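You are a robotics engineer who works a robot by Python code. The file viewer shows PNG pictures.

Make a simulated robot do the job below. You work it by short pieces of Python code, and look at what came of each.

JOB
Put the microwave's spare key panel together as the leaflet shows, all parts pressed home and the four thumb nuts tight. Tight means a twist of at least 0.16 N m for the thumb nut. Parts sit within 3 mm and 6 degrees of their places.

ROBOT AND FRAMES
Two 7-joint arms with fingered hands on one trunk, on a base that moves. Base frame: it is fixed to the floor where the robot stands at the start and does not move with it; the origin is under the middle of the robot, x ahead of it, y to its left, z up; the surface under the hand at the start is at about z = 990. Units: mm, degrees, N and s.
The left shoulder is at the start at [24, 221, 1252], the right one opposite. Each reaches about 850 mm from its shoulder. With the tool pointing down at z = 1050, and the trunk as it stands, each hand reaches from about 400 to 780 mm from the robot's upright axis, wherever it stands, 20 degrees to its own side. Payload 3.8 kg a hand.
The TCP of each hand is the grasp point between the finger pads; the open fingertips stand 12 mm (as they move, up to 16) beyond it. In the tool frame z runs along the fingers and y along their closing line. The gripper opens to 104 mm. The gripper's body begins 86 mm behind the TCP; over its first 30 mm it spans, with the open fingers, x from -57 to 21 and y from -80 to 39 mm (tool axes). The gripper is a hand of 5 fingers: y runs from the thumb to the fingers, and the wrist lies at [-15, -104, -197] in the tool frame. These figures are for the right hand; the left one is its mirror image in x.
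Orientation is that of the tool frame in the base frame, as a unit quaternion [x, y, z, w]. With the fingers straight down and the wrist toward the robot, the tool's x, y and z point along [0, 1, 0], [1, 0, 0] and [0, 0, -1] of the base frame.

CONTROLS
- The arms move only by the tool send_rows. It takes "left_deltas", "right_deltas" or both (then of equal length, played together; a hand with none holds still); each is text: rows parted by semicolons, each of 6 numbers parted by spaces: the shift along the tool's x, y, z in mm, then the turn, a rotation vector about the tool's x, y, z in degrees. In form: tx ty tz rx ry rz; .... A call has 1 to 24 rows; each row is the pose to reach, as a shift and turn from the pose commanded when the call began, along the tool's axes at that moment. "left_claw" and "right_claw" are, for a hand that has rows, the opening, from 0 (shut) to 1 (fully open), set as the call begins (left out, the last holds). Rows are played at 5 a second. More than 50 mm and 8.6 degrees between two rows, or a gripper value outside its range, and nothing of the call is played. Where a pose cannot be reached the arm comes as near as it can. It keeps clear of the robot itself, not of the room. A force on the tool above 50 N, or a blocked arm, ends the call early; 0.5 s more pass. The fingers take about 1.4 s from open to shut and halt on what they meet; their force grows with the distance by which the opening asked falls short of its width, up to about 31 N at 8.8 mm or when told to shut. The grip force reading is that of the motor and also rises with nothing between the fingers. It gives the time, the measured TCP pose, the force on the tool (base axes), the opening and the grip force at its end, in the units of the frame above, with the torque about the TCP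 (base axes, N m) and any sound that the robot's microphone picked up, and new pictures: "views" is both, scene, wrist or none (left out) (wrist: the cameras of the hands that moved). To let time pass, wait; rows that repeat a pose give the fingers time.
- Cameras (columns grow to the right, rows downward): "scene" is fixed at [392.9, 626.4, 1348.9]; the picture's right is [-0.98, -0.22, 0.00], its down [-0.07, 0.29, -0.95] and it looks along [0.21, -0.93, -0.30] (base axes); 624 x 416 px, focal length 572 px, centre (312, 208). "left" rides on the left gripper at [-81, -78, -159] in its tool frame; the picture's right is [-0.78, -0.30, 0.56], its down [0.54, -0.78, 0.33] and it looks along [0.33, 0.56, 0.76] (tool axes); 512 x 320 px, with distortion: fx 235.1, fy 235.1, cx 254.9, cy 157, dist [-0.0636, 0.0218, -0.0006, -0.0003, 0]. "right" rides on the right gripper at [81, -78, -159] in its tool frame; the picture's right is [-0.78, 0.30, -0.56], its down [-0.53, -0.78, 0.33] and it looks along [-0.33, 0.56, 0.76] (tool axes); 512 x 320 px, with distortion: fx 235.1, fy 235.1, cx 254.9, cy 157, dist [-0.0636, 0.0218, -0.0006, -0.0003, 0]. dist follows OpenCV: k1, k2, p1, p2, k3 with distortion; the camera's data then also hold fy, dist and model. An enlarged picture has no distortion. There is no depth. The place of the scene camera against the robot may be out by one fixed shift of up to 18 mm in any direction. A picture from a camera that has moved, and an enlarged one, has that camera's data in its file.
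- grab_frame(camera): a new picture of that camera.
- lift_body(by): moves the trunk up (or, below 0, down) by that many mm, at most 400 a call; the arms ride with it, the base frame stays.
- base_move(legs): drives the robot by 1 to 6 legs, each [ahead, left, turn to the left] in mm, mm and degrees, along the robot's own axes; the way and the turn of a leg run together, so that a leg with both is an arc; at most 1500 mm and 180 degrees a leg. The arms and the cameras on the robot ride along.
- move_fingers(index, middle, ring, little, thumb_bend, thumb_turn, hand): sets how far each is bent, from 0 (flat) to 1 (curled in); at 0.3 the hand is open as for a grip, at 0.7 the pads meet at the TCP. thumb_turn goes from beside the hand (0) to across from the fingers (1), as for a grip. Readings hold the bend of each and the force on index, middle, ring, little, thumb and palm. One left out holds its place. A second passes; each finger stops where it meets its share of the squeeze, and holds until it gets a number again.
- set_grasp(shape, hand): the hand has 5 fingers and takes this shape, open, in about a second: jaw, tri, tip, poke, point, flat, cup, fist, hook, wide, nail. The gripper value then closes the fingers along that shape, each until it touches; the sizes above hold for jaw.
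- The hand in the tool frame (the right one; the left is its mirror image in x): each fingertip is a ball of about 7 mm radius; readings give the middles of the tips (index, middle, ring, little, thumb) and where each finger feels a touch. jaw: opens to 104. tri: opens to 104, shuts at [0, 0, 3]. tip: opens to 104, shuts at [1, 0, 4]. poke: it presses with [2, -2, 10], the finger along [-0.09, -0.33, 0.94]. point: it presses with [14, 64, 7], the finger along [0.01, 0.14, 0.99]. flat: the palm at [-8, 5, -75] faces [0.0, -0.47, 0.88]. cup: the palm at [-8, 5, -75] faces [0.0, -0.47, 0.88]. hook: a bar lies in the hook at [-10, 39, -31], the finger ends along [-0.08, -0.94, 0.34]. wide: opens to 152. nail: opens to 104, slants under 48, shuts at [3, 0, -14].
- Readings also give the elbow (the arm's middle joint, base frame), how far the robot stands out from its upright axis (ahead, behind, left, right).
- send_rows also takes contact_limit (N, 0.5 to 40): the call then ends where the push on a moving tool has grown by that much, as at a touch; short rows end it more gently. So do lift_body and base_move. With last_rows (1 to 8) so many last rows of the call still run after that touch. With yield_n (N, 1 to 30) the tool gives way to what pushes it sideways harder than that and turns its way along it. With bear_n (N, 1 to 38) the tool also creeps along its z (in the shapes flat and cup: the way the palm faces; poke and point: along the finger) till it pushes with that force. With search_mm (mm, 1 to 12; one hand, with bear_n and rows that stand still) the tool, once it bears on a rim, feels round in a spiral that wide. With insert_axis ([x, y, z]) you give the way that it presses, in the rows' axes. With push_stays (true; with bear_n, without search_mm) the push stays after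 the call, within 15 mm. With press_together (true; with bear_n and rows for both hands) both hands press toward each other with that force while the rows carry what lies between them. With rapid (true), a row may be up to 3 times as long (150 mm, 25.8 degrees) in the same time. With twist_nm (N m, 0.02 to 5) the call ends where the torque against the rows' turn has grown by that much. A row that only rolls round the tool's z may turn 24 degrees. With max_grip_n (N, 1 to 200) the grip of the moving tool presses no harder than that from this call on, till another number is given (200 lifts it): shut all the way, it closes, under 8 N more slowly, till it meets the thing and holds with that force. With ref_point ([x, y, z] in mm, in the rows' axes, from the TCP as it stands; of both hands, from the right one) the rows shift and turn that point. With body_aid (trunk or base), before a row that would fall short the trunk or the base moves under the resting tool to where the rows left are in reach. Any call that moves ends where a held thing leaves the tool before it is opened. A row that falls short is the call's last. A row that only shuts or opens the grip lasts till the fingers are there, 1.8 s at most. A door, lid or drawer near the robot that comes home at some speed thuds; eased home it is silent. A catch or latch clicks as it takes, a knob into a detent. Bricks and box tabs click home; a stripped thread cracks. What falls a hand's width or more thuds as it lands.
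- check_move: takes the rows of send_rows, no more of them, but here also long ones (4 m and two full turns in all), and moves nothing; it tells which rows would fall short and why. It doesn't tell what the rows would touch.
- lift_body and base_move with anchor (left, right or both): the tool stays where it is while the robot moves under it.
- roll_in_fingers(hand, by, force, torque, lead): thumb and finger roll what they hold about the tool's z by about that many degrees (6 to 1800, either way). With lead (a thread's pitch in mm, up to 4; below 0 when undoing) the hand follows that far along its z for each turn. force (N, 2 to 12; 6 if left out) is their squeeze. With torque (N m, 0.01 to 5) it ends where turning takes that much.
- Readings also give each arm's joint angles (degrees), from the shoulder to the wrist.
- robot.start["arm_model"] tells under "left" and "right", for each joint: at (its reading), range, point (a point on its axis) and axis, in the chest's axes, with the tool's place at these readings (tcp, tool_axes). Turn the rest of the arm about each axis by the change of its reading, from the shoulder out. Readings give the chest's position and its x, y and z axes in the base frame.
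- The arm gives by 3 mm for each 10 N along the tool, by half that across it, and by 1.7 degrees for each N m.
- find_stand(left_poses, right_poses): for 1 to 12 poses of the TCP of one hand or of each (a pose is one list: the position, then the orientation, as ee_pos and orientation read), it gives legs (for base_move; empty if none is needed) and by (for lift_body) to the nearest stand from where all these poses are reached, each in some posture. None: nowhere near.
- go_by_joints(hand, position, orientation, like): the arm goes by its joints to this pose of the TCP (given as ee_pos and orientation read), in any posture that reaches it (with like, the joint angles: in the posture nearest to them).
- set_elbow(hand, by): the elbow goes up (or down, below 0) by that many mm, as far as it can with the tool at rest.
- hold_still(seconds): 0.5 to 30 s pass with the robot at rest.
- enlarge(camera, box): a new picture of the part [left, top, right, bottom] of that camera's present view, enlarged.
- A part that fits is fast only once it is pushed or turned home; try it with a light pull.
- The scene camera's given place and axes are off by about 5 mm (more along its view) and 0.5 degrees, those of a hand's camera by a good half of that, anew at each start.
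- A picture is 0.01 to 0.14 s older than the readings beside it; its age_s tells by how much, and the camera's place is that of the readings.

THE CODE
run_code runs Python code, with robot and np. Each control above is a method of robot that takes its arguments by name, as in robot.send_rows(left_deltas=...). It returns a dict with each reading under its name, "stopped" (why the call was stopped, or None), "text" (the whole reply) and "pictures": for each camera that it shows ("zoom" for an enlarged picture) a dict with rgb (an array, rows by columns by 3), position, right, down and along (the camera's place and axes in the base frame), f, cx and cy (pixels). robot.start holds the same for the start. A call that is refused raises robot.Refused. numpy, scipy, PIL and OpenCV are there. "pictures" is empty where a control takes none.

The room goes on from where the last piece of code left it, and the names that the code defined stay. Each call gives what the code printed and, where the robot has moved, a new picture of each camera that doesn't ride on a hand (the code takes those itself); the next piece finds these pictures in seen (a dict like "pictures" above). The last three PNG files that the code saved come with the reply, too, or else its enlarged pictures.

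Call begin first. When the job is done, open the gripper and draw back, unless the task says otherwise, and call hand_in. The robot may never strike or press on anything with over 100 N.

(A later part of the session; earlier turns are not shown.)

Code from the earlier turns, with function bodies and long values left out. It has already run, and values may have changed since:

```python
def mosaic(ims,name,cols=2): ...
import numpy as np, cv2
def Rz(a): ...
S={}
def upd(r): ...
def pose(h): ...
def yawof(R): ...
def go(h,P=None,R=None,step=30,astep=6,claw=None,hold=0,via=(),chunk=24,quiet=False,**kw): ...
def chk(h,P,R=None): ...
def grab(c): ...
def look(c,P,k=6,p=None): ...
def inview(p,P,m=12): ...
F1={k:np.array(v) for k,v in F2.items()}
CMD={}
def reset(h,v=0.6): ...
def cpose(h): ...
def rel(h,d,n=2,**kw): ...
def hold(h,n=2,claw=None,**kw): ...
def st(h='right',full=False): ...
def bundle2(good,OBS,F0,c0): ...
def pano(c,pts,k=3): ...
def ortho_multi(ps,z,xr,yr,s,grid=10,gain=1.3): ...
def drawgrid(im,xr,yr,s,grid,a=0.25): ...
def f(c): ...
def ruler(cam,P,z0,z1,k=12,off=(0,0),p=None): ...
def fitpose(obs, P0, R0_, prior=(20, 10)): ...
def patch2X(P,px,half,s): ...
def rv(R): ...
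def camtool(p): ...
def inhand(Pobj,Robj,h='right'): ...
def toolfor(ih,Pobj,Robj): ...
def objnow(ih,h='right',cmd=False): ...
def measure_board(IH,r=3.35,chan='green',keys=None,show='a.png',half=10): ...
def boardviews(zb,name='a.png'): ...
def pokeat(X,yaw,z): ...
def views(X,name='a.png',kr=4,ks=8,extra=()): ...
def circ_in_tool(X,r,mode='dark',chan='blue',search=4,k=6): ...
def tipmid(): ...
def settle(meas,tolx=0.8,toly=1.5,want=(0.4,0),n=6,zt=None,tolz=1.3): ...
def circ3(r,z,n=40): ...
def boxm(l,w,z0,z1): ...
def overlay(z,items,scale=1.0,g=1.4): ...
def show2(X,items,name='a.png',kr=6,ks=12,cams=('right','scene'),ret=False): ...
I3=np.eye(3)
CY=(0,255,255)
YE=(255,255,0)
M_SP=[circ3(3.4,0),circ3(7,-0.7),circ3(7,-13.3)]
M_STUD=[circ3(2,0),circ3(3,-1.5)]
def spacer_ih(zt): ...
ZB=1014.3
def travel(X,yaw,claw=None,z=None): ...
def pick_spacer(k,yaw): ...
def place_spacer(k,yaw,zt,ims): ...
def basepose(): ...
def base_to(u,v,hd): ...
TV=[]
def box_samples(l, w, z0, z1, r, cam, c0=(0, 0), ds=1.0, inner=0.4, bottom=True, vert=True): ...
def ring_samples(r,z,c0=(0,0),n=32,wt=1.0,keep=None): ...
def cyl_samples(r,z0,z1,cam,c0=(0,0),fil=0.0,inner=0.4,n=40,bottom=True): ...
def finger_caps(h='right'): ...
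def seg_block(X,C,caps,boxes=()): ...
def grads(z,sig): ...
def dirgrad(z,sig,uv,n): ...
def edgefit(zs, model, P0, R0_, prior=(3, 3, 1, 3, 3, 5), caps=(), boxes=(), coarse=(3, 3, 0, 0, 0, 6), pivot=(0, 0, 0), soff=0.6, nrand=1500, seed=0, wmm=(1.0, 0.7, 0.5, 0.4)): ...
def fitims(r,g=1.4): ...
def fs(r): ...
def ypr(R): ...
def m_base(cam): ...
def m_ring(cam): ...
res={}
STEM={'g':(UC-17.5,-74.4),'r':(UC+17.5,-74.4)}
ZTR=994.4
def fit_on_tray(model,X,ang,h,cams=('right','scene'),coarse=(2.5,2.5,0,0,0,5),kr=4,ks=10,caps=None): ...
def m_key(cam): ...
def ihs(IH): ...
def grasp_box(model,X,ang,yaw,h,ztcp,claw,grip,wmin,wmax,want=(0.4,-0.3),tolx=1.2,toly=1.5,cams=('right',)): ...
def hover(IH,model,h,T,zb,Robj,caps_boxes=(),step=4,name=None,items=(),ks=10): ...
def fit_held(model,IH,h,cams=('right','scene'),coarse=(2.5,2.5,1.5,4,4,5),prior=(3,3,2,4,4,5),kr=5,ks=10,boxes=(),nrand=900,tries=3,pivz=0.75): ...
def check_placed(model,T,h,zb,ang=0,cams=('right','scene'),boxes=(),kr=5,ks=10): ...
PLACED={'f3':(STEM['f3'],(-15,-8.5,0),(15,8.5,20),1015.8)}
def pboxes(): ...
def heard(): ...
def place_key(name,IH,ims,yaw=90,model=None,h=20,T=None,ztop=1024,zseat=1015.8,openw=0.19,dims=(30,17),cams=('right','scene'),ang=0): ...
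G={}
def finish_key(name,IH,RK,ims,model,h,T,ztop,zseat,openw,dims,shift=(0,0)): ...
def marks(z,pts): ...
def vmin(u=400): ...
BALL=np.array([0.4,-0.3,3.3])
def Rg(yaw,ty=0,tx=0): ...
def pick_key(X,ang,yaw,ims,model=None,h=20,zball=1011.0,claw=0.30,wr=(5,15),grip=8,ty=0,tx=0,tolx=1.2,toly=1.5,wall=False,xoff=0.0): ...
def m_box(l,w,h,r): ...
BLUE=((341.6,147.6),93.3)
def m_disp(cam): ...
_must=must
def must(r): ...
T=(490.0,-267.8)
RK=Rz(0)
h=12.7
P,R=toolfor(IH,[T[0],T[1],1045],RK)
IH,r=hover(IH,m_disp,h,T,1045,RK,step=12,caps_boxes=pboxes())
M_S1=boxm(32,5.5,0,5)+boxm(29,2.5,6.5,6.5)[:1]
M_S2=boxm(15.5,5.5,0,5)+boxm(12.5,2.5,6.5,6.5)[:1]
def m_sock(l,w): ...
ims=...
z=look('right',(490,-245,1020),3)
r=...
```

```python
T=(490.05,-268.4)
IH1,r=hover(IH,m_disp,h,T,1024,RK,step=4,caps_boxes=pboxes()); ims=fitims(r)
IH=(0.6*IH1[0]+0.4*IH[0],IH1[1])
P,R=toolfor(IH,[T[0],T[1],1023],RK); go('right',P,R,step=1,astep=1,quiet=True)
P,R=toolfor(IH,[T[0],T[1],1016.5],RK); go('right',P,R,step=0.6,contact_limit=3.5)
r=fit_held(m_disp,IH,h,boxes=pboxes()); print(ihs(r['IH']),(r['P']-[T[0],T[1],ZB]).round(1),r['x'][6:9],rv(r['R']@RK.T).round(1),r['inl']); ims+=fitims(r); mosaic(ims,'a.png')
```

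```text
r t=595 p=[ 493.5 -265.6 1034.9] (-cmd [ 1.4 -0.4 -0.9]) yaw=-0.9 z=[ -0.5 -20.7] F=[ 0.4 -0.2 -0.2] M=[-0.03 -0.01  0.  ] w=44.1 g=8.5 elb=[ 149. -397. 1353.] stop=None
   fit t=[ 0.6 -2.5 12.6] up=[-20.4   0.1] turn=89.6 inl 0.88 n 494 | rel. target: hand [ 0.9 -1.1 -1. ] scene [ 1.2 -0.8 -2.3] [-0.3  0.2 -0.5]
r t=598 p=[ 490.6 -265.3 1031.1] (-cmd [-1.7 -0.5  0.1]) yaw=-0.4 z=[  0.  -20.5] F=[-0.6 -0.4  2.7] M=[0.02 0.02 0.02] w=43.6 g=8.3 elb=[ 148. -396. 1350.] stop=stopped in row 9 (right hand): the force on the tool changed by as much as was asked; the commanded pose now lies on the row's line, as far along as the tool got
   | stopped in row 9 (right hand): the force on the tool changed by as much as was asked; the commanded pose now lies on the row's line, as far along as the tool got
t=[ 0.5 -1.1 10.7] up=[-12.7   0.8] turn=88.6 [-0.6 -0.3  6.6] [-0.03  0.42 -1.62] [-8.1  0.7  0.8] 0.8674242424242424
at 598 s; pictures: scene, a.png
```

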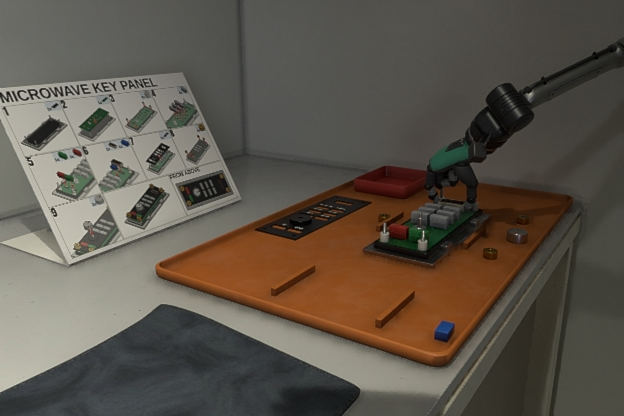

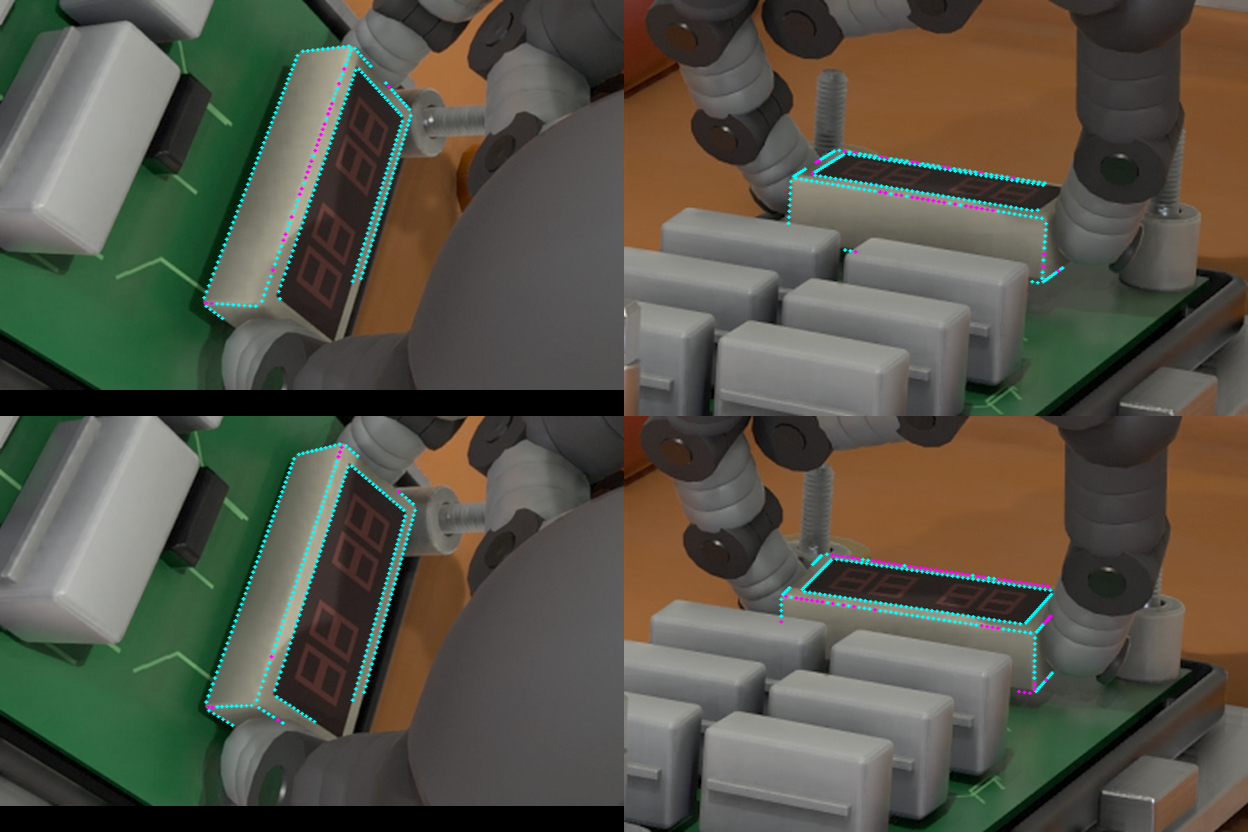

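```python
IH=r['IH']
p,R=cpose('right'); go('right',p+[0,0,4],None,step=1,quiet=True)
def landmark(model,X,dz,ang=0,k=5,boxes=()):
    X3=np.array(X,float)+[0,0,dz]; z=look('right',X3+[0,0,3],k)
    r=edgefit([z],model,X3,Rz(ang),prior=(3,3,0.01,0.01,0.01,0.5),coarse=(3.5,3.5,0,0,0,0),nrand=500,boxes=boxes,caps=finger_caps())
    return (r['P']-X3)[:2],r
def m_sock2(l,w=6):
    def f(cam):
        s=box_samples(l,w,0,5,0.1,cam,inner=0.5); return s
    return f
for it in range(2):
    IH,r=hover(IH,m_disp,h,(T[0],T[1]-2),1026,RK,step=1.5,caps_boxes=pboxes()); dz=-r['x'][8]
    o,r2=landmark(m_sock2(16),(490.05,-240.4,ZB),dz,boxes=pboxes()); o3,r3=landmark(m_key,(472.55,-217.6,1016.4),dz,k=4)
    print('dz',round(dz,1),'blue socket off',o,r2['inl'],'key off',o3,r3['inl'])
mosaic(fitims(r)+fitims(r2)+fitims(r3),'a.png')
```

```text
r t=600 p=[ 490.8 -268.8 1037.4] (-cmd [-0.2 -0.2  0.5]) yaw=-1.2 z=[  0.6 -12.7] F=[-0.3  0.7  0.2] M=[-0.03  0.01 -0.02] w=43.4 g=8.3 elb=[ 126. -390. 1366.] stop=None
   fit t=[ 3.4 -1.  12.8] up=[-18.7   0.6] turn=90.0 inl 0.87 n 520 | rel. target: hand [-0.1  2.2 -1.8] scene [-0.6  2.  -2.5] [ 6.2 -0.4 -1.3]
dz 0.7 blue socket off [0.61 0.51] 0.8913043478260869 key off [0.56 1.79] 0.9310344827586207
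r t=601 p=[ 490.  -269.2 1039.5] (-cmd [-0.8  0.3  0.2]) yaw=0.2 z=[  0.9 -18.8] F=[ 0.4  0.5 -0.5] M=[-0.05 -0.01 -0.03] w=43.4 g=7.7 elb=[ 137. -394. 1362.] stop=None
   fit t=[ 2.5 -0.7 14. ] up=[-18.9   0.5] turn=90.1 inl 0.85 n 543 | rel. target: hand [-0.6 -1.  -0.6] scene [-0.6 -1.2 -0.3] [ 0.2 -0.4 -0.1]
dz -0.3 blue socket off [ 0.22 -0.29] 0.9512195121951219 key off [0.   1.15] 0.8857142857142857
at 601 s; pictures: scene, a.png
```

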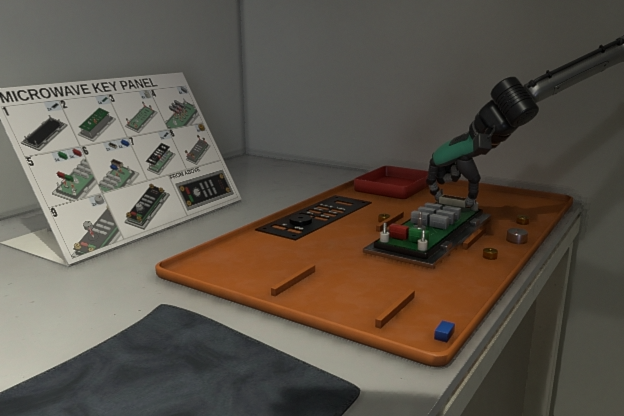

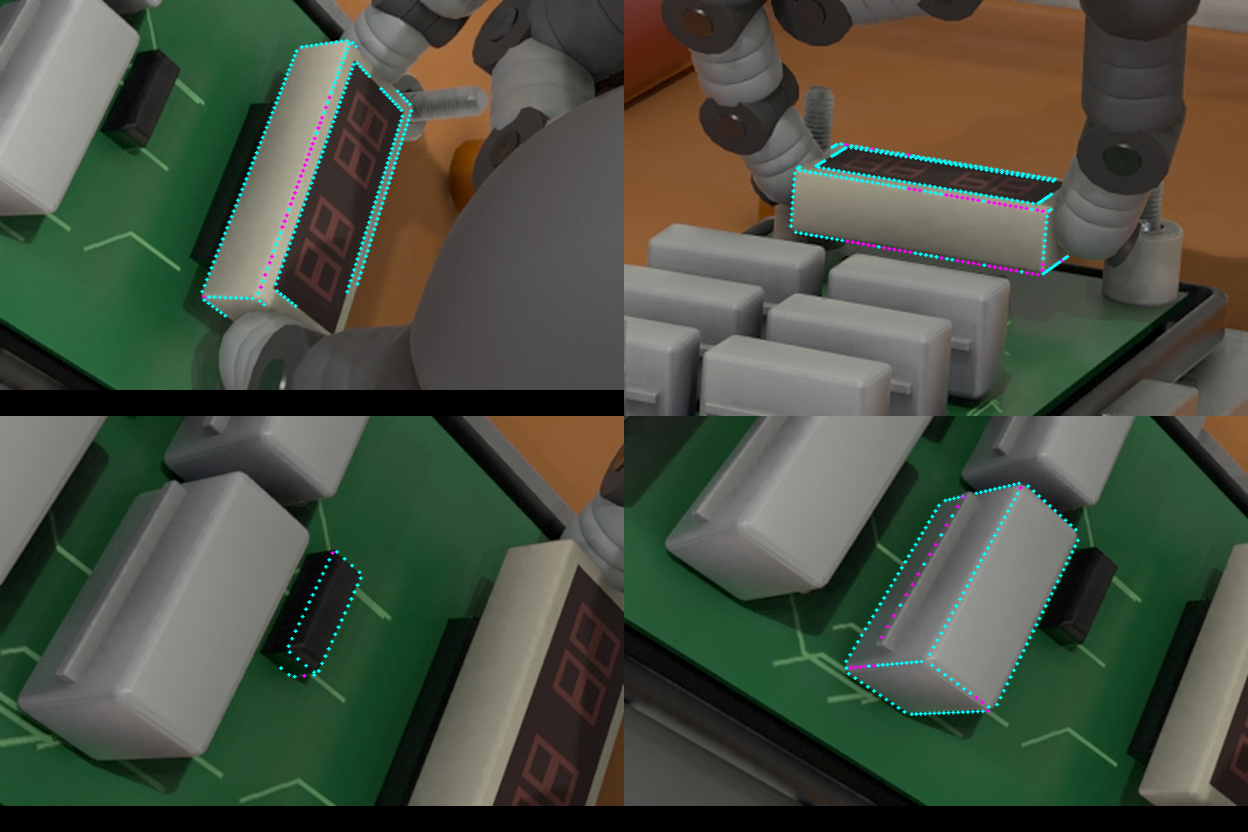

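```python
IH=(np.array([2.1,-1.2,13.3]),IH[1]); T=(490.05,-268.7)
P,R=toolfor(IH,[T[0],T[1],1023],RK); go('right',P,R,step=1,astep=1,quiet=True)
P,R=toolfor(IH,[T[0],T[1],1016.5],RK); go('right',P,R,step=0.5,contact_limit=3.5)
r=fit_held(m_disp,IH,h,boxes=pboxes(),coarse=(2.5,2.5,2,8,3,3)); print(ihs(r['IH']),(r['P']-[T[0],T[1],ZB]).round(1),r['x'][6:9],rv(r['R']@RK.T).round(1),r['inl']); mosaic(fitims(r),'a.png')
```

```text
r t=606 p=[ 490.7 -266.1 1031.9] (-cmd [-0.3  0.2 -0. ]) yaw=0.3 z=[  0.3 -19. ] F=[-0.2  0.9  1.3] M=[ 0.    0.   -0.03] w=43.7 g=8.2 elb=[ 141. -397. 1356.] stop=stopped in row 13 (right hand): the force on the tool changed by as much as was asked; the commanded pose now lies on the row's line, as far along as the tool got
   | stopped in row 13 (right hand): the force on the tool changed by as much as was asked; the commanded pose now lies on the row's line, as far along as the tool got
t=[ 2.1 -2.6 11.9] up=[-18.4   0.5] turn=89.5 [-1.8  0.7  5.7] [ 0.75  0.31 -0.54] [-0.7  0.3  0.6] 0.8531746031746031
at 606 s; pictures: scene, a.png
```

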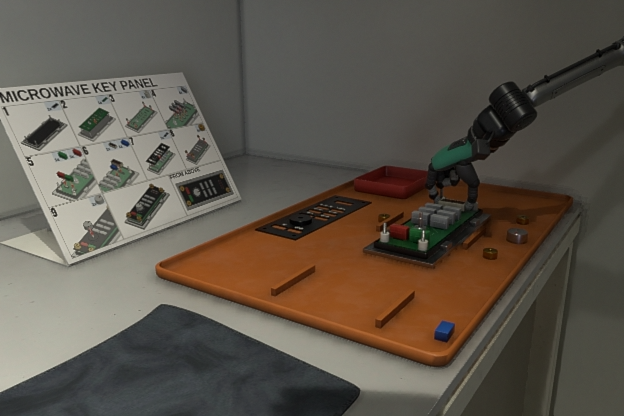

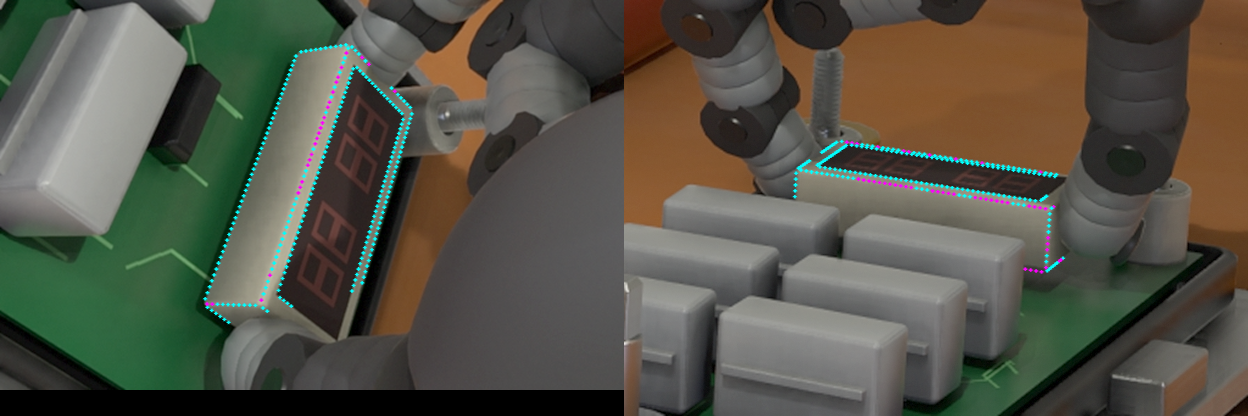

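```python
p,R=cpose('right'); go('right',p+[1.0,0,-4],None,via=[(p+[1.0,0,0],None)],step=0.5,contact_limit=6)
r=fit_held(m_disp,r['IH'],h,boxes=pboxes(),coarse=(2.5,2.5,2,8,3,3)); print(ihs(r['IH']),(r['P']-[T[0],T[1],ZB]).round(1),r['x'][6:9],rv(r['R']@RK.T).round(1),r['inl']); mosaic(fitims(r),'a.png'); st('right',True)
```

```text
r t=608 p=[ 490.8 -263.9 1030.2] (-cmd [-1.3  2.4  2.3]) yaw=0.2 z=[  0.4 -19.1] F=[-2.  -0.3  7.1] M=[-0.03  0.04  0.01] w=43.6 g=8.2 elb=[ 146. -394. 1354.] stop=None
t=[-0.8 -0.9 12.4] up=[-13.   -0.1] turn=89.8 [-0.1 -0.1  4.5] [-0.26 -0.09 -0.29] [-6.3 -0.5  0.4] 0.8467741935483871
r t=608 p=[ 490.8 -263.9 1030.2] (-cmd [-1.3  2.4  2.3]) yaw=0.2 z=[  0.4 -19.1] F=[-2.  -0.3  7.1] M=[-0.03  0.04  0.01] w=43.6 g=8.2 elb=[ 146. -394. 1354.] stop=None
   q=[36.4, 116.1, -51.5, 132.3, 50.1, -55.7, 59.9] ff=[7.6, 0.0, 0.0, 0.0, 9.1, 0.1] tips=[[0.0, 28.4, 4.1], [-9.5, -1.8, -59.3], [-24.7, -4.1, -65.2], [-36.5, -6.1, -70.9], [0.6, -32.1, 2.9]]
at 608 s; pictures: scene, a.png
```

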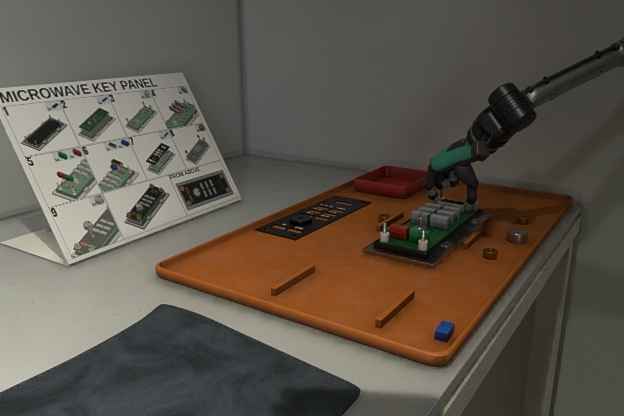

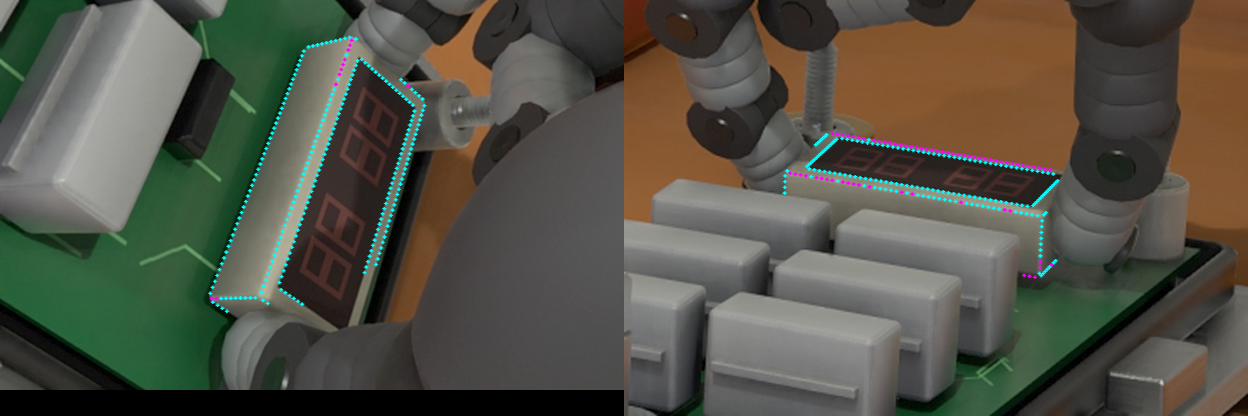

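```python
p,R=cpose('right'); go('right',p+[0,-1.8,1.2],None,step=0.5,hold=1)
r=fit_held(m_disp,r['IH'],h,boxes=pboxes(),coarse=(2.5,2.5,2,8,3,3)); print(ihs(r['IH']),(r['P']-[T[0],T[1],ZB]).round(1),r['x'][6:9],rv(r['R']@RK.T).round(1),r['inl']); ims=fitims(r)
p,R=cpose('right'); go('right',p+[0,0,-3.5],None,step=0.5,contact_limit=4)
r=fit_held(m_disp,r['IH'],h,boxes=pboxes(),coarse=(2.5,2.5,2,8,3,3)); print(ihs(r['IH']),(r['P']-[T[0],T[1],ZB]).round(1),r['x'][6:9],rv(r['R']@RK.T).round(1),r['inl']); mosaic(ims+fitims(r),'a.png'); st('right',True)
```

```text
r t=610 p=[ 490.6 -266.4 1030.1] (-cmd [-1.4  1.7  1. ]) yaw=0.3 z=[  0.5 -19. ] F=[-0.4  1.7  3.9] M=[0.   0.02 0.02] w=43.7 g=8.1 elb=[ 144. -395. 1355.] stop=None
t=[ 2.6 -0.7 12.6] up=[-19.1  -0. ] turn=90.2 [-0.1  0.6  3. ] [-0.28 -0.43  0.78] [ 0.1 -0.4  0.1] 0.8730769230769231
r t=611 p=[ 492.  -266.9 1030.1] (-cmd [-0.   1.2  2. ]) yaw=0.3 z=[  0.6 -19.1] F=[ 0.7 -0.3  2.6] M=[-0.04  0.01 -0.03] w=43.7 g=8.2 elb=[ 144. -395. 1355.] stop=stopped in row 7 (right hand): the force on the tool changed by as much as was asked; the commanded pose now lies on the row's line, as far along as the tool got
   | stopped in row 7 (right hand): the force on the tool changed by as much as was asked; the commanded pose now lies on the row's line, as far along as the tool got
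t=[ 1.9 -2.5 12.2] up=[-20.7  -0. ] turn=90.0 [-0.4 -0.5  3.6] [ 0.43  0.17 -0.45] [ 1.7 -0.6  0.4] 0.8637274549098196
r t=611 p=[ 492.  -266.9 1030.1] (-cmd [-0.   1.2  2. ]) yaw=0.3 z=[  0.6 -19.1] F=[ 0.7 -0.3  2.6] M=[-0.04  0.01 -0.03] w=43.7 g=8.2 elb=[ 144. -395. 1355.] stop=stopped in row 7 (right hand): the force on the tool changed by as much as was asked; the commanded pose now lies on the row's line, as far along as the tool got
   q=[36.5, 116.4, -51.7, 132.2, 50.1, -55.3, 59.9] ff=[8.1, 0.1, 0.1, 0.0, 8.3, 0.1] tips=[[0.0, 28.4, 4.1], [-9.5, -1.8, -59.3], [-24.7, -4.1, -65.2], [-36.5, -6.1, -70.9], [0.6, -32.1, 2.9]]
   | stopped in row 7 (right hand): the force on the tool changed by as much as was asked; the commanded pose now lies on the row's line, as far along as the tool got
at 611 s; pictures: scene, a.png
```

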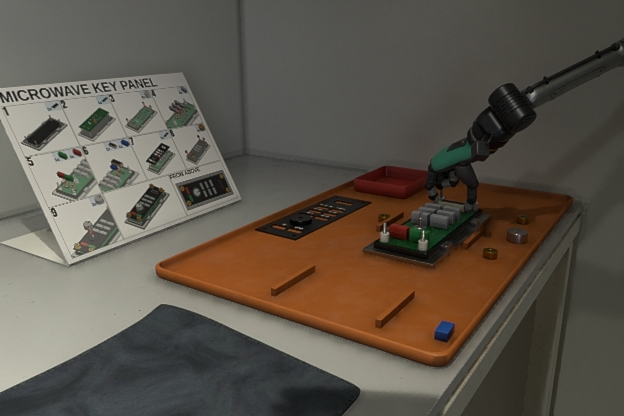

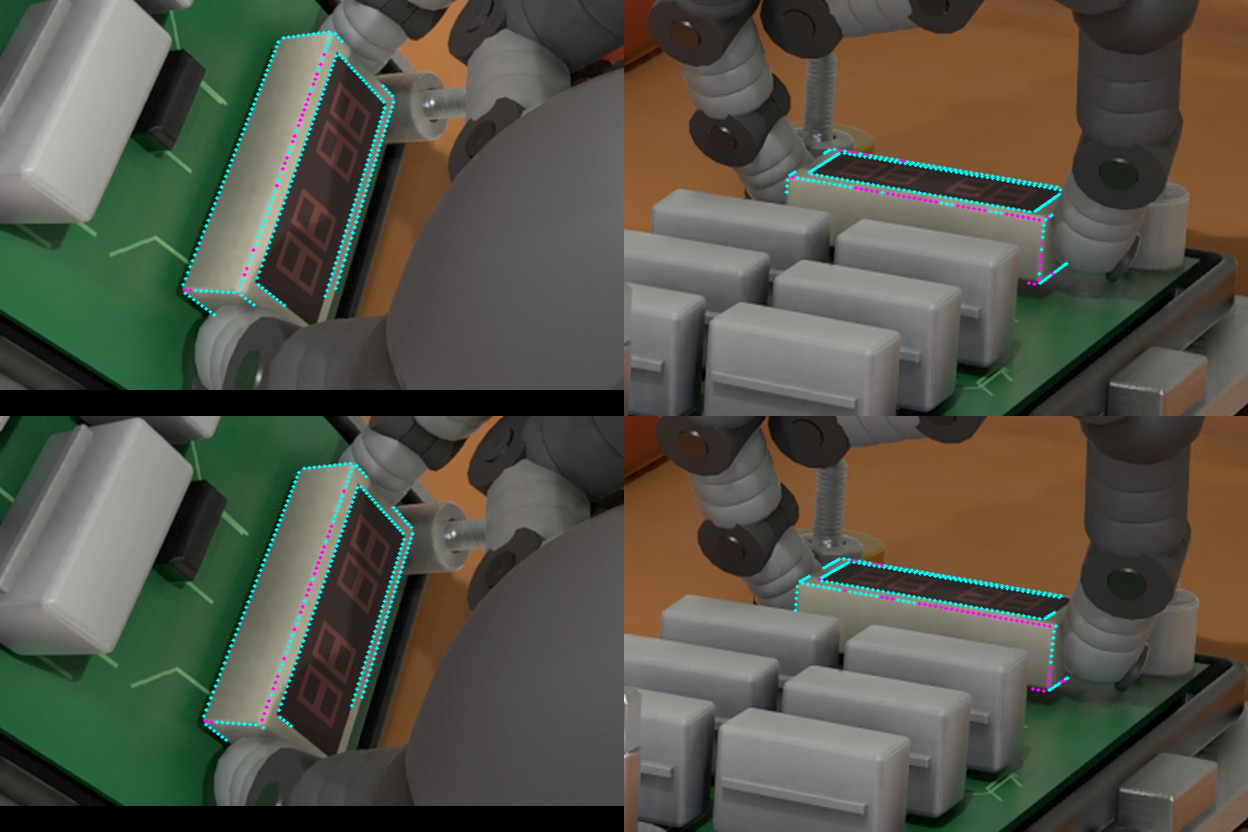

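```python
p,R=cpose('right'); go('right',p+[0,0,-7],None,step=0.5,contact_limit=10,hold=1)
r=fit_held(m_disp,r['IH'],h,boxes=pboxes(),coarse=(2.5,2.5,2,8,3,3)); print(ihs(r['IH']),(r['P']-[T[0],T[1],ZB]).round(1),r['x'][6:9],rv(r['R']@RK.T).round(1),r['inl']); mosaic(fitims(r),'a.png'); st('right',True)
```

```text
r t=615 p=[ 492.3 -266.8 1029.1] (-cmd [0.2 1.3 6. ]) yaw=0.2 z=[  0.4 -19.1] F=[-1.9  0.8  2.8] M=[-0.01  0.05  0.02] w=44.3 g=8.0 elb=[ 145. -393. 1356.] stop=stopped in row 15 (right hand): the force on the tool changed by as much as was asked; the commanded pose now lies on the row's line, as far along as the tool got
   | stopped in row 15 (right hand): the force on the tool changed by as much as was asked; the commanded pose now lies on the row's line, as far along as the tool got
t=[ 2.  -2.5 12. ] up=[-23.    0.5] turn=89.2 [-0.2 -0.2  2.8] [ 0.06 -0.09 -0.05] [4.2 0.1 0.9] 0.8767676767676768
r t=615 p=[ 492.3 -266.8 1029.1] (-cmd [0.2 1.3 6. ]) yaw=0.2 z=[  0.4 -19.1] F=[-1.9  0.8  2.8] M=[-0.01  0.05  0.02] w=44.3 g=8.0 elb=[ 145. -393. 1356.] stop=stopped in row 15 (right hand): the force on the tool changed by as much as was asked; the commanded pose now lies on the row's line, as far along as the tool got
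   q=[36.3, 116.1, -51.8, 131.9, 49.9, -55.2, 60.0] ff=[7.4, 0.1, 0.1, 0.1, 8.3, 0.0] tips=[[0.0, 28.4, 4.1], [-9.5, -1.8, -59.3], [-24.7, -4.1, -65.2], [-36.5, -6.1, -70.9], [0.6, -32.1, 2.9]]
   | stopped in row 15 (right hand): the force on the tool changed by as much as was asked; the commanded pose now lies on the row's line, as far along as the tool got
at 615 s; pictures: scene, a.png
```

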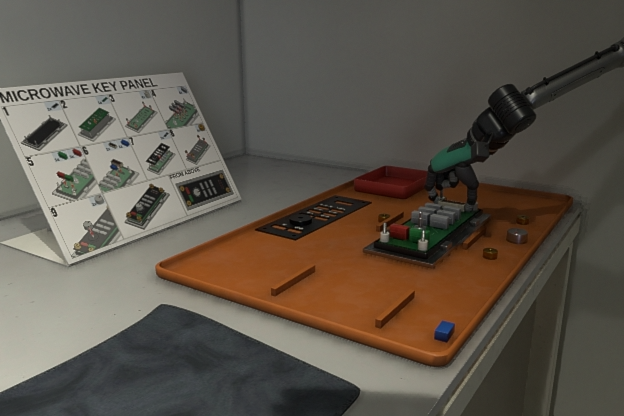

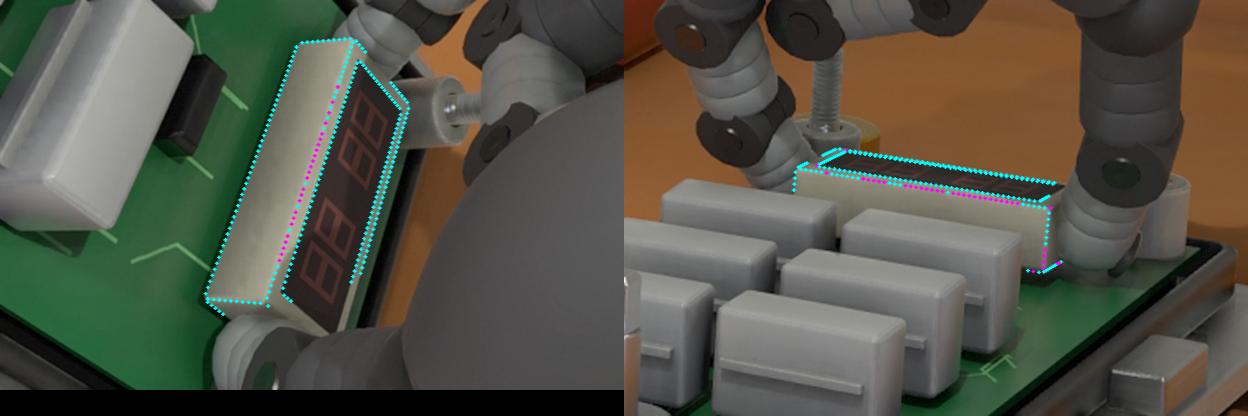

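```python
reset('right'); hold('right',3,claw=0.56); st('right')
p,R=cpose('right'); must(go('right',p+[0,0,12],None,step=2,contact_limit=5)); go('right',[p[0],p[1]+10,1075],None,step=10)
r=check_placed(m_disp,T,h,ZB+2.5,boxes=pboxes(),kr=4); mosaic(fitims(r),'a.png')
go('right',(490,-268,1090),20,step=10)
upd(robot.set_grasp(shape='poke',hand='right')); st('right',True)
```

```text
r t=617 p=[ 492.3 -267.4 1025.9] (-cmd [ 0.  -0.3 -1.6]) yaw=0.2 z=[  0.4 -19.1] F=[ 0.7  0.5 -0.4] M=[ 0.02  0.02 -0.04] w=61.5 g=7.9 elb=[ 149. -395. 1354.] stop=None
r t=619 p=[ 492.1 -268.2 1037.9] (-cmd [0. 0. 0.]) yaw=0.2 z=[  0.4 -19.1] F=[ 0.2 -0.5 -0.2] M=[-0.01  0.06 -0.01] w=55.4 g=0.0 elb=[ 137. -394. 1359.] stop=stopped in row 6 (right hand): the held thing left the tool; the commanded pose is now the measured one
   | stopped in row 6 (right hand): the held thing left the tool; the commanded pose is now the measured one
r t=619 p=[ 492.1 -268.2 1037.9] (-cmd [0. 0. 0.]) yaw=0.2 z=[  0.4 -19.1] F=[ 0.2 -0.5 -0.2] M=[-0.01  0.06 -0.01] w=55.4 g=0.0 elb=[ 137. -394. 1359.] stop=stopped in row 6 (right hand): the held thing left the tool; the commanded pose is now the measured one
   q=[36.9, 117.2, -50.7, 132.2, 52.1, -55.4, 58.5] ff=[0.1, 0.0, 0.1, 0.0, 0.0, 0.0] tips=[[0.0, 35.5, 3.4], [-8.8, -3.8, -46.9], [-24.7, -6.4, -54.9], [-36.0, -7.7, -62.2], [-0.7, -37.3, 2.8]]
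   | stopped in row 6 (right hand): the held thing left the tool; the commanded pose is now the measured one
Traceback (most recent call last):
  File "code83", line 3, in <module>
    p,R=cpose('right'); must(go('right',p+[0,0,12],None,step=2,contact_limit=5)); go('right',[p[0],p[1]+10,1075],None,step=10)
                        ~~~~^^^^^^^^^^^^^^^^^^^^^^^^^^^^^^^^^^^^^^^^^^^^^^^^^^^^
  File "code74", line 11, in must
    _must(r)
    ~~~~~^^^
  File "code45", line 9, in must
    if r['stopped'] or 'out of reach' in r['text']: st('right',True); raise RuntimeError('stopped')
                                                                      ^^^^^^^^^^^^^^^^^^^^^^^^^^^^^
RuntimeError: stopped
at 619 s; pictures: scene
```

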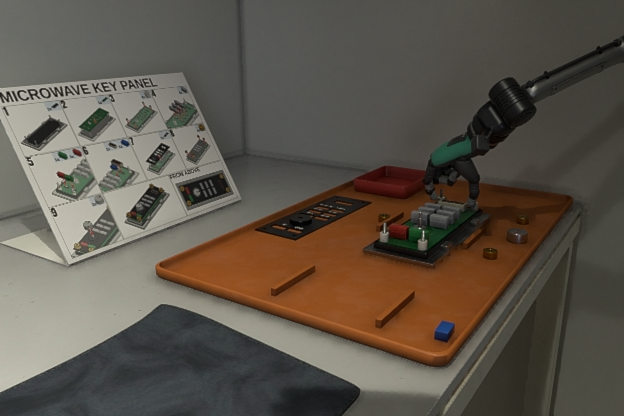

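```python
p,R=cpose('right'); go('right',[p[0],p[1]+8,1070],None,step=6,contact_limit=5)
r=check_placed(m_disp,T,h,ZB+2.0,boxes=pboxes(),kr=4); mosaic(fitims(r),'a.png')
```

```text
r t=621 p=[ 492.2 -259.8 1071.2] (-cmd [0.1 0.2 0.6]) yaw=0.2 z=[  0.4 -19.1] F=[-0.4 -0.1 -0.6] M=[ 0.03 -0.02 -0.02] w=55.4 g=0.0 elb=[ 135. -393. 1366.] stop=None
   placed: hand [-0.6 -1.9  0.6] scene [ 0.5 -1.6  0.6] rot [3.6 0.1 0.6] inl 0.90
at 621 s; pictures: scene, a.png
```

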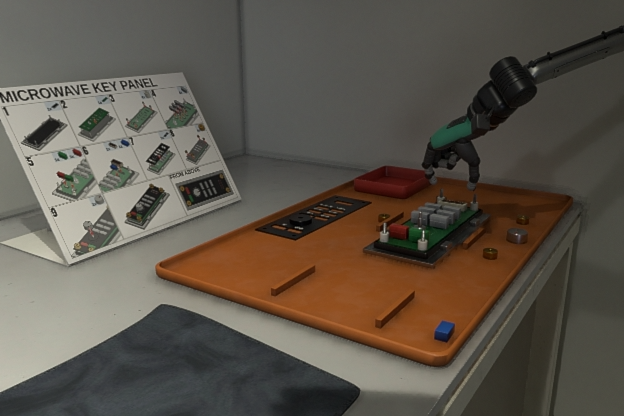

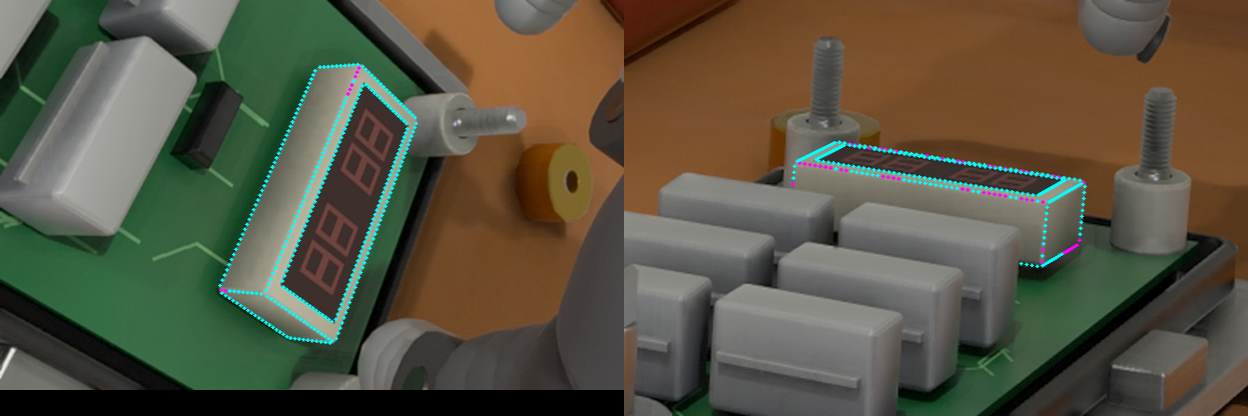

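```python
go('right',(490,-268,1090),20,step=10,quiet=True)
upd(robot.set_grasp(shape='poke',hand='right')); reset('right')
def poke(X,ztop,F,yaw=20,depth=None):
    P=pokeat(X,yaw,ztop+20); p,_=cpose('right')
    go('right',P,yaw,via=[([p[0],p[1],max(p[2],P[2])],None),([P[0],P[1],max(p[2],P[2])],yaw)],step=20,quiet=True)
    must(go('right',pokeat(X,yaw,ztop+4),yaw,step=5,hold=1,quiet=True))
    depth=depth or (3+0.6*F)
    go('right',pokeat(X,yaw,ztop-depth),yaw,step=(4+depth)/21,contact_limit=F,hold=1); snd=heard(); print('    ',S['right_finger forces'],S['right_fingertips'][0])
    p,_=cpose('right'); P=pokeat(X,yaw,ztop+20)
    if S['stopped']: reset('right'); CMD['right']['p'][:2]=p[:2]; CMD['right']['v'][2]=2
    go('right',P,yaw,step=8,hold=1,quiet=True); return snd
poke((491.5,-267.8),1029.5,25)
r=check_placed(m_disp,T,h,ZB+1.0,boxes=pboxes(),kr=4); mosaic(fitims(r),'a.png')
```

```text
r t=631 p=[ 494.1 -269.4 1037.3] (-cmd [ 4.8  0.9 10.8]) yaw=20.2 z=[1.3 0.3] F=[-0.8 -0.4  4.4] M=[ 0.01  0.   -0.01] w=0.0 g=0.0 elb=[ 101. -399. 1352.] stop=stopped in row 23 (right hand): the force on the tool changed by as much as was asked; the commanded pose now lies on the row's line, as far along as the tool got
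   | heard: snap | stopped in row 23 (right hand): the force on the tool changed by as much as was asked; the commanded pose now lies on the row's line, as far along as the tool got
     [3.8, 0.1, 0.0, 0.0, 0.0, 0.1] [2.5, -0.1, 3.4]
   placed: hand [ 0.7 -1.3 -0.2] scene [ 0.3 -1.2 -1.2] rot [-0.4 -0.   0.3] inl 0.97
at 633 s; pictures: scene, a.png
```

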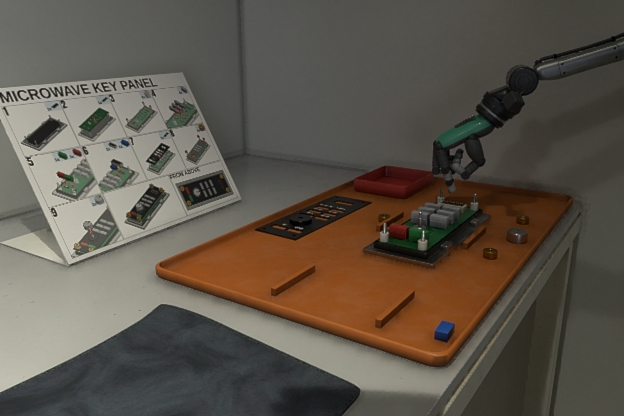

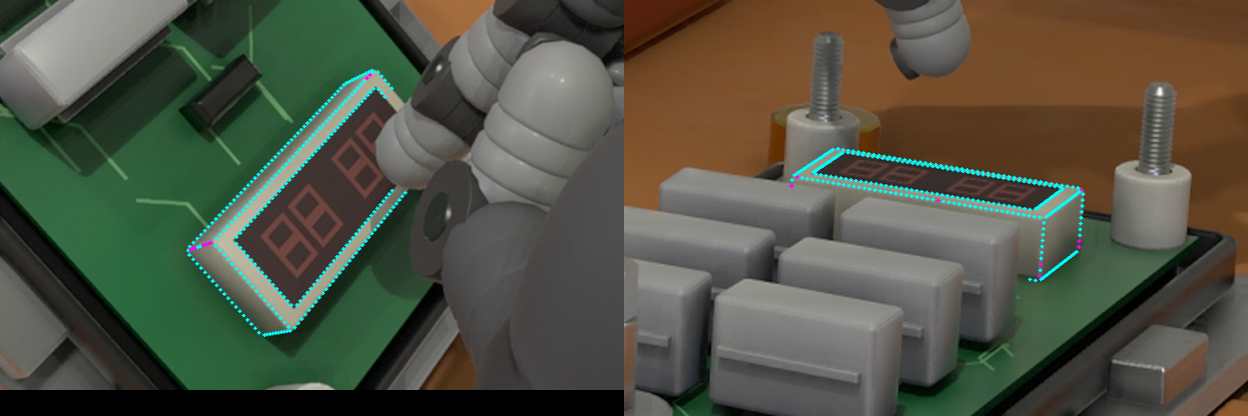

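```python
PLACED['disp']=((490.3,-269.2),(-25,-11,0),(25,11,13),ZB)
go('right',(500,-200,1100),30,step=25,quiet=True)
upd(robot.set_grasp(shape='tip',hand='right')); reset('right')
print(chk('right',(341.6,147.6,1090),93).split('\n')[0])
go('right',(500,20,1100),70,step=30,claw=0.43); st('right',True)
print(chk('right',(341.6,147.6,1007),93).split('\n')[0])
m_blue=m_box(28,16,12,0.8)
ims=[]; G['touch_ok']=1009
try: IH=pick_key(BLUE[0],BLUE[1],BLUE[1],ims,model=m_blue,h=12,zball=1003.2,claw=0.43,wr=(20,31),ty=0,xoff=0.0,tolx=1.0,toly=2); st('right',True)
finally: mosaic(ims,'a.png'); G['touch_ok']=None
```

```text
every row is in reach
r t=637 p=[ 500.    18.9 1101.8] (-cmd [ 0.  -0.5  0.7]) yaw=69.8 z=[0. 0.] F=[-0.3 -0.9  0.3] M=[-0.01  0.01  0.01] w=43.2 g=0.0 elb=[ 290. -338. 1196.] stop=None
r t=637 p=[ 500.    18.9 1101.8] (-cmd [ 0.  -0.5  0.7]) yaw=69.8 z=[0. 0.] F=[-0.3 -0.9  0.3] M=[-0.01  0.01  0.01] w=43.2 g=0.0 elb=[ 290. -338. 1196.] stop=None
   q=[54.8, 68.9, -39.3, 114.5, 91.2, -72.2, -11.2] ff=[0.0, 0.0, 0.1, 0.0, 0.1, 0.0] tips=[[0.3, 30.2, 3.5], [-9.1, -3.6, -48.1], [-24.3, -6.7, -55.3], [-36.3, -8.5, -61.9], [-0.5, -29.7, 3.4]]
every row is in reach
   on tray P=[341.37 147.76 994.93] rot=[93.1 -0.   0. ] inl=0.96 n=141 rms=0.12 off=[0. 0. 0.]
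r t=642 p=[ 342.2  147.3 1007.9] (-cmd [ 0.4 -0.6  1. ]) yaw=93.2 z=[0.  0.4] F=[ 0.  -0.9  1.4] M=[-0.03 -0.    0.  ] w=43.2 g=0.0 elb=[ 313. -275. 1134.] stop=None
   settle [0.3 0.4] 1.4
   settle [-0.8  0.7] 1.9
   settle [-1.   0.6] 2.0
   settle [ 0.6 -1.5] 1.4
   settle [-1.3 -0. ] 1.3
   settle [-0.9 -0.3] 1.6
   before closing t=[-0.5 -0.7 13.1] up=[0.1 0.3] turn=90.3 inl 0.98 vmin -294
r t=649 p=[ 342.2  148.4 1008.5] (-cmd [0.3 0.8 0.7]) yaw=93.2 z=[-0.1  0.3] F=[-0.4 -0.3  0.6] M=[-0.    0.04  0.02] w=21.2 g=8.7 elb=[ 315. -274. 1134.] stop=None
   held t=[-0.4 -0.8 14.5] up=[-4.2  1.3] turn=89.0 inl 0.97
r t=651 p=[ 341.9  147.7 1063.9] (-cmd [-0.1  0.  -0.9]) yaw=93.2 z=[-0.1  0.3] F=[-0.7 -0.3  0. ] M=[ 0.02 -0.   -0.02] w=21.1 g=8.4 elb=[ 331. -267. 1153.] stop=None
   q=[57.0, 51.5, -51.7, 130.7, 81.3, -73.0, -3.5] ff=[7.8, 0.0, 0.0, 0.0, 7.8, 0.0] tips=[[1.2, 17.6, 4.6], [-9.1, -1.8, -58.5], [-24.9, -5.5, -65.8], [-36.7, -4.8, -70.0], [-0.2, -19.8, 2.9]]
at 651 s; pictures: scene, a.png
```

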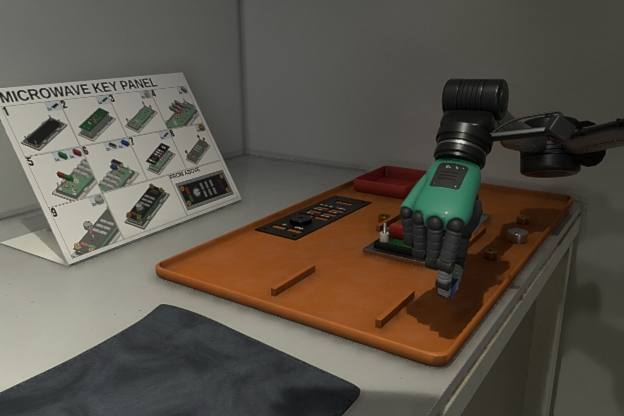

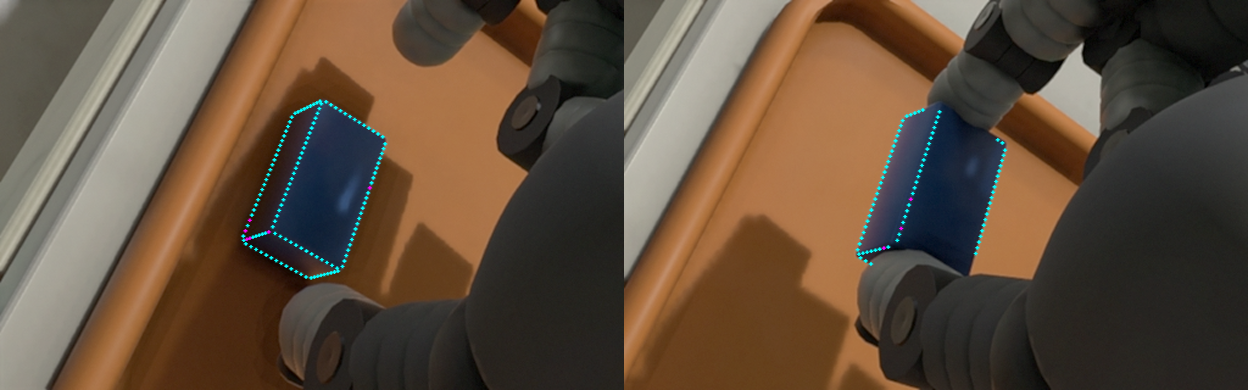

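```python
r=fit_held(m_blue,IH,12,cams=('right',)); IH=r['IH']; print(ihs(IH),r['inl'])
P,R=toolfor(IH,[345,147.6,ZTR+4],Rz(93)); go('right',P,R,step=12,quiet=True)
P,R=toolfor(IH,[345,147.6,ZTR-0.7],Rz(93)); go('right',P,R,step=0.8,contact_limit=3,hold=1)
hold('right',3,claw=0.36); reset('right'); st('right',True)
r=fit_on_tray(m_blue,(345,147.6),93,12,cams=('right',),coarse=(3,3,0,0,0,5)); print(fs(r),ihs(inhand(r['P'],r['R'])))
X=r['P']; a=93+r['x'][5]; R=Rg(a); P=np.array([X[0],X[1],1005])-R@BALL
go('right',P,R,step=2,hold=1,contact_limit=3)
hold('right',5,bear_n=2.5); st('right',True)
r=fit_on_tray(m_blue,X[:2],a,12,cams=('right',),coarse=(3,3,0,0,0,3)); IH=inhand(r['P'],r['R']); print(fs(r),ihs(IH)); mosaic(fitims(r),'a.png')
```

```text
t=[-0.6 -0.6 15. ] up=[-4.9  1.4] turn=89.0 0.9647058823529412
r t=654 p=[ 343.7  149.  1009.3] (-cmd [0.5 1.1 0.6]) yaw=92.2 z=[5.  1.6] F=[-0.8 -0.6 -0.1] M=[-0.03  0.04  0.02] w=21.0 g=8.0 elb=[ 314. -280. 1138.] stop=None
r t=656 p=[ 343.8  148.8 1009.2] (-cmd [0. 0. 0.]) yaw=92.2 z=[5.  1.6] F=[-0.6 -0.9  0. ] M=[-0.02  0.02 -0.01] w=40.8 g=0.1 elb=[ 314. -280. 1138.] stop=None
   q=[49.7, 54.4, -56.2, 133.3, 68.2, -64.9, -4.6] ff=[0.0, 0.0, 0.1, 0.0, 0.7, 0.0] tips=[[-0.6, 26.7, 4.2], [-9.2, -4.8, -48.3], [-24.8, -6.8, -56.3], [-36.7, -7.5, -61.8], [0.1, -29.4, 2.9]]
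P=[344.97 148.41 995.19] rot=[91.6 -0.  -0. ] inl=0.94 n=141 rms=0.11 off=[0. 0. 0.] t=[ 0.1 -0.8 14. ] up=[-5.1  1.4] turn=90.5
r t=657 p=[ 344.3  147.6 1007.1] (-cmd [-0.5 -0.5 -0.6]) yaw=91.7 z=[-0.1 -0. ] F=[-0.6  0.8  0.8] M=[-0.    0.01 -0.01] w=38.6 g=0.0 elb=[ 320. -275. 1136.] stop=None
r t=658 p=[ 344.2  148.1 1006.9] (-cmd [-0.7 -0.1  0.9]) yaw=91.7 z=[0. 0.] F=[ 0.2 -0.6  3.1] M=[-0.02  0.03  0.  ] w=38.0 g=0.0 elb=[ 318. -277. 1133.] stop=None
   q=[50.7, 52.6, -55.8, 129.5, 73.6, -67.2, -5.2] ff=[1.3, 0.1, 0.0, 0.0, 1.7, 0.0] tips=[[-0.6, 26.7, 4.2], [-9.2, -4.8, -48.3], [-24.8, -6.8, -56.3], [-36.8, -8.3, -60.7], [0.4, -27.9, 3.3]]
P=[344.64 147.66 994.96] rot=[91.4 -0.   0. ] inl=0.94 n=141 rms=0.11 off=[0. 0. 0.] t=[-0.5 -0.5 11.9] up=[-0. -0.] turn=90.3
at 658 s; pictures: scene, a.png
```

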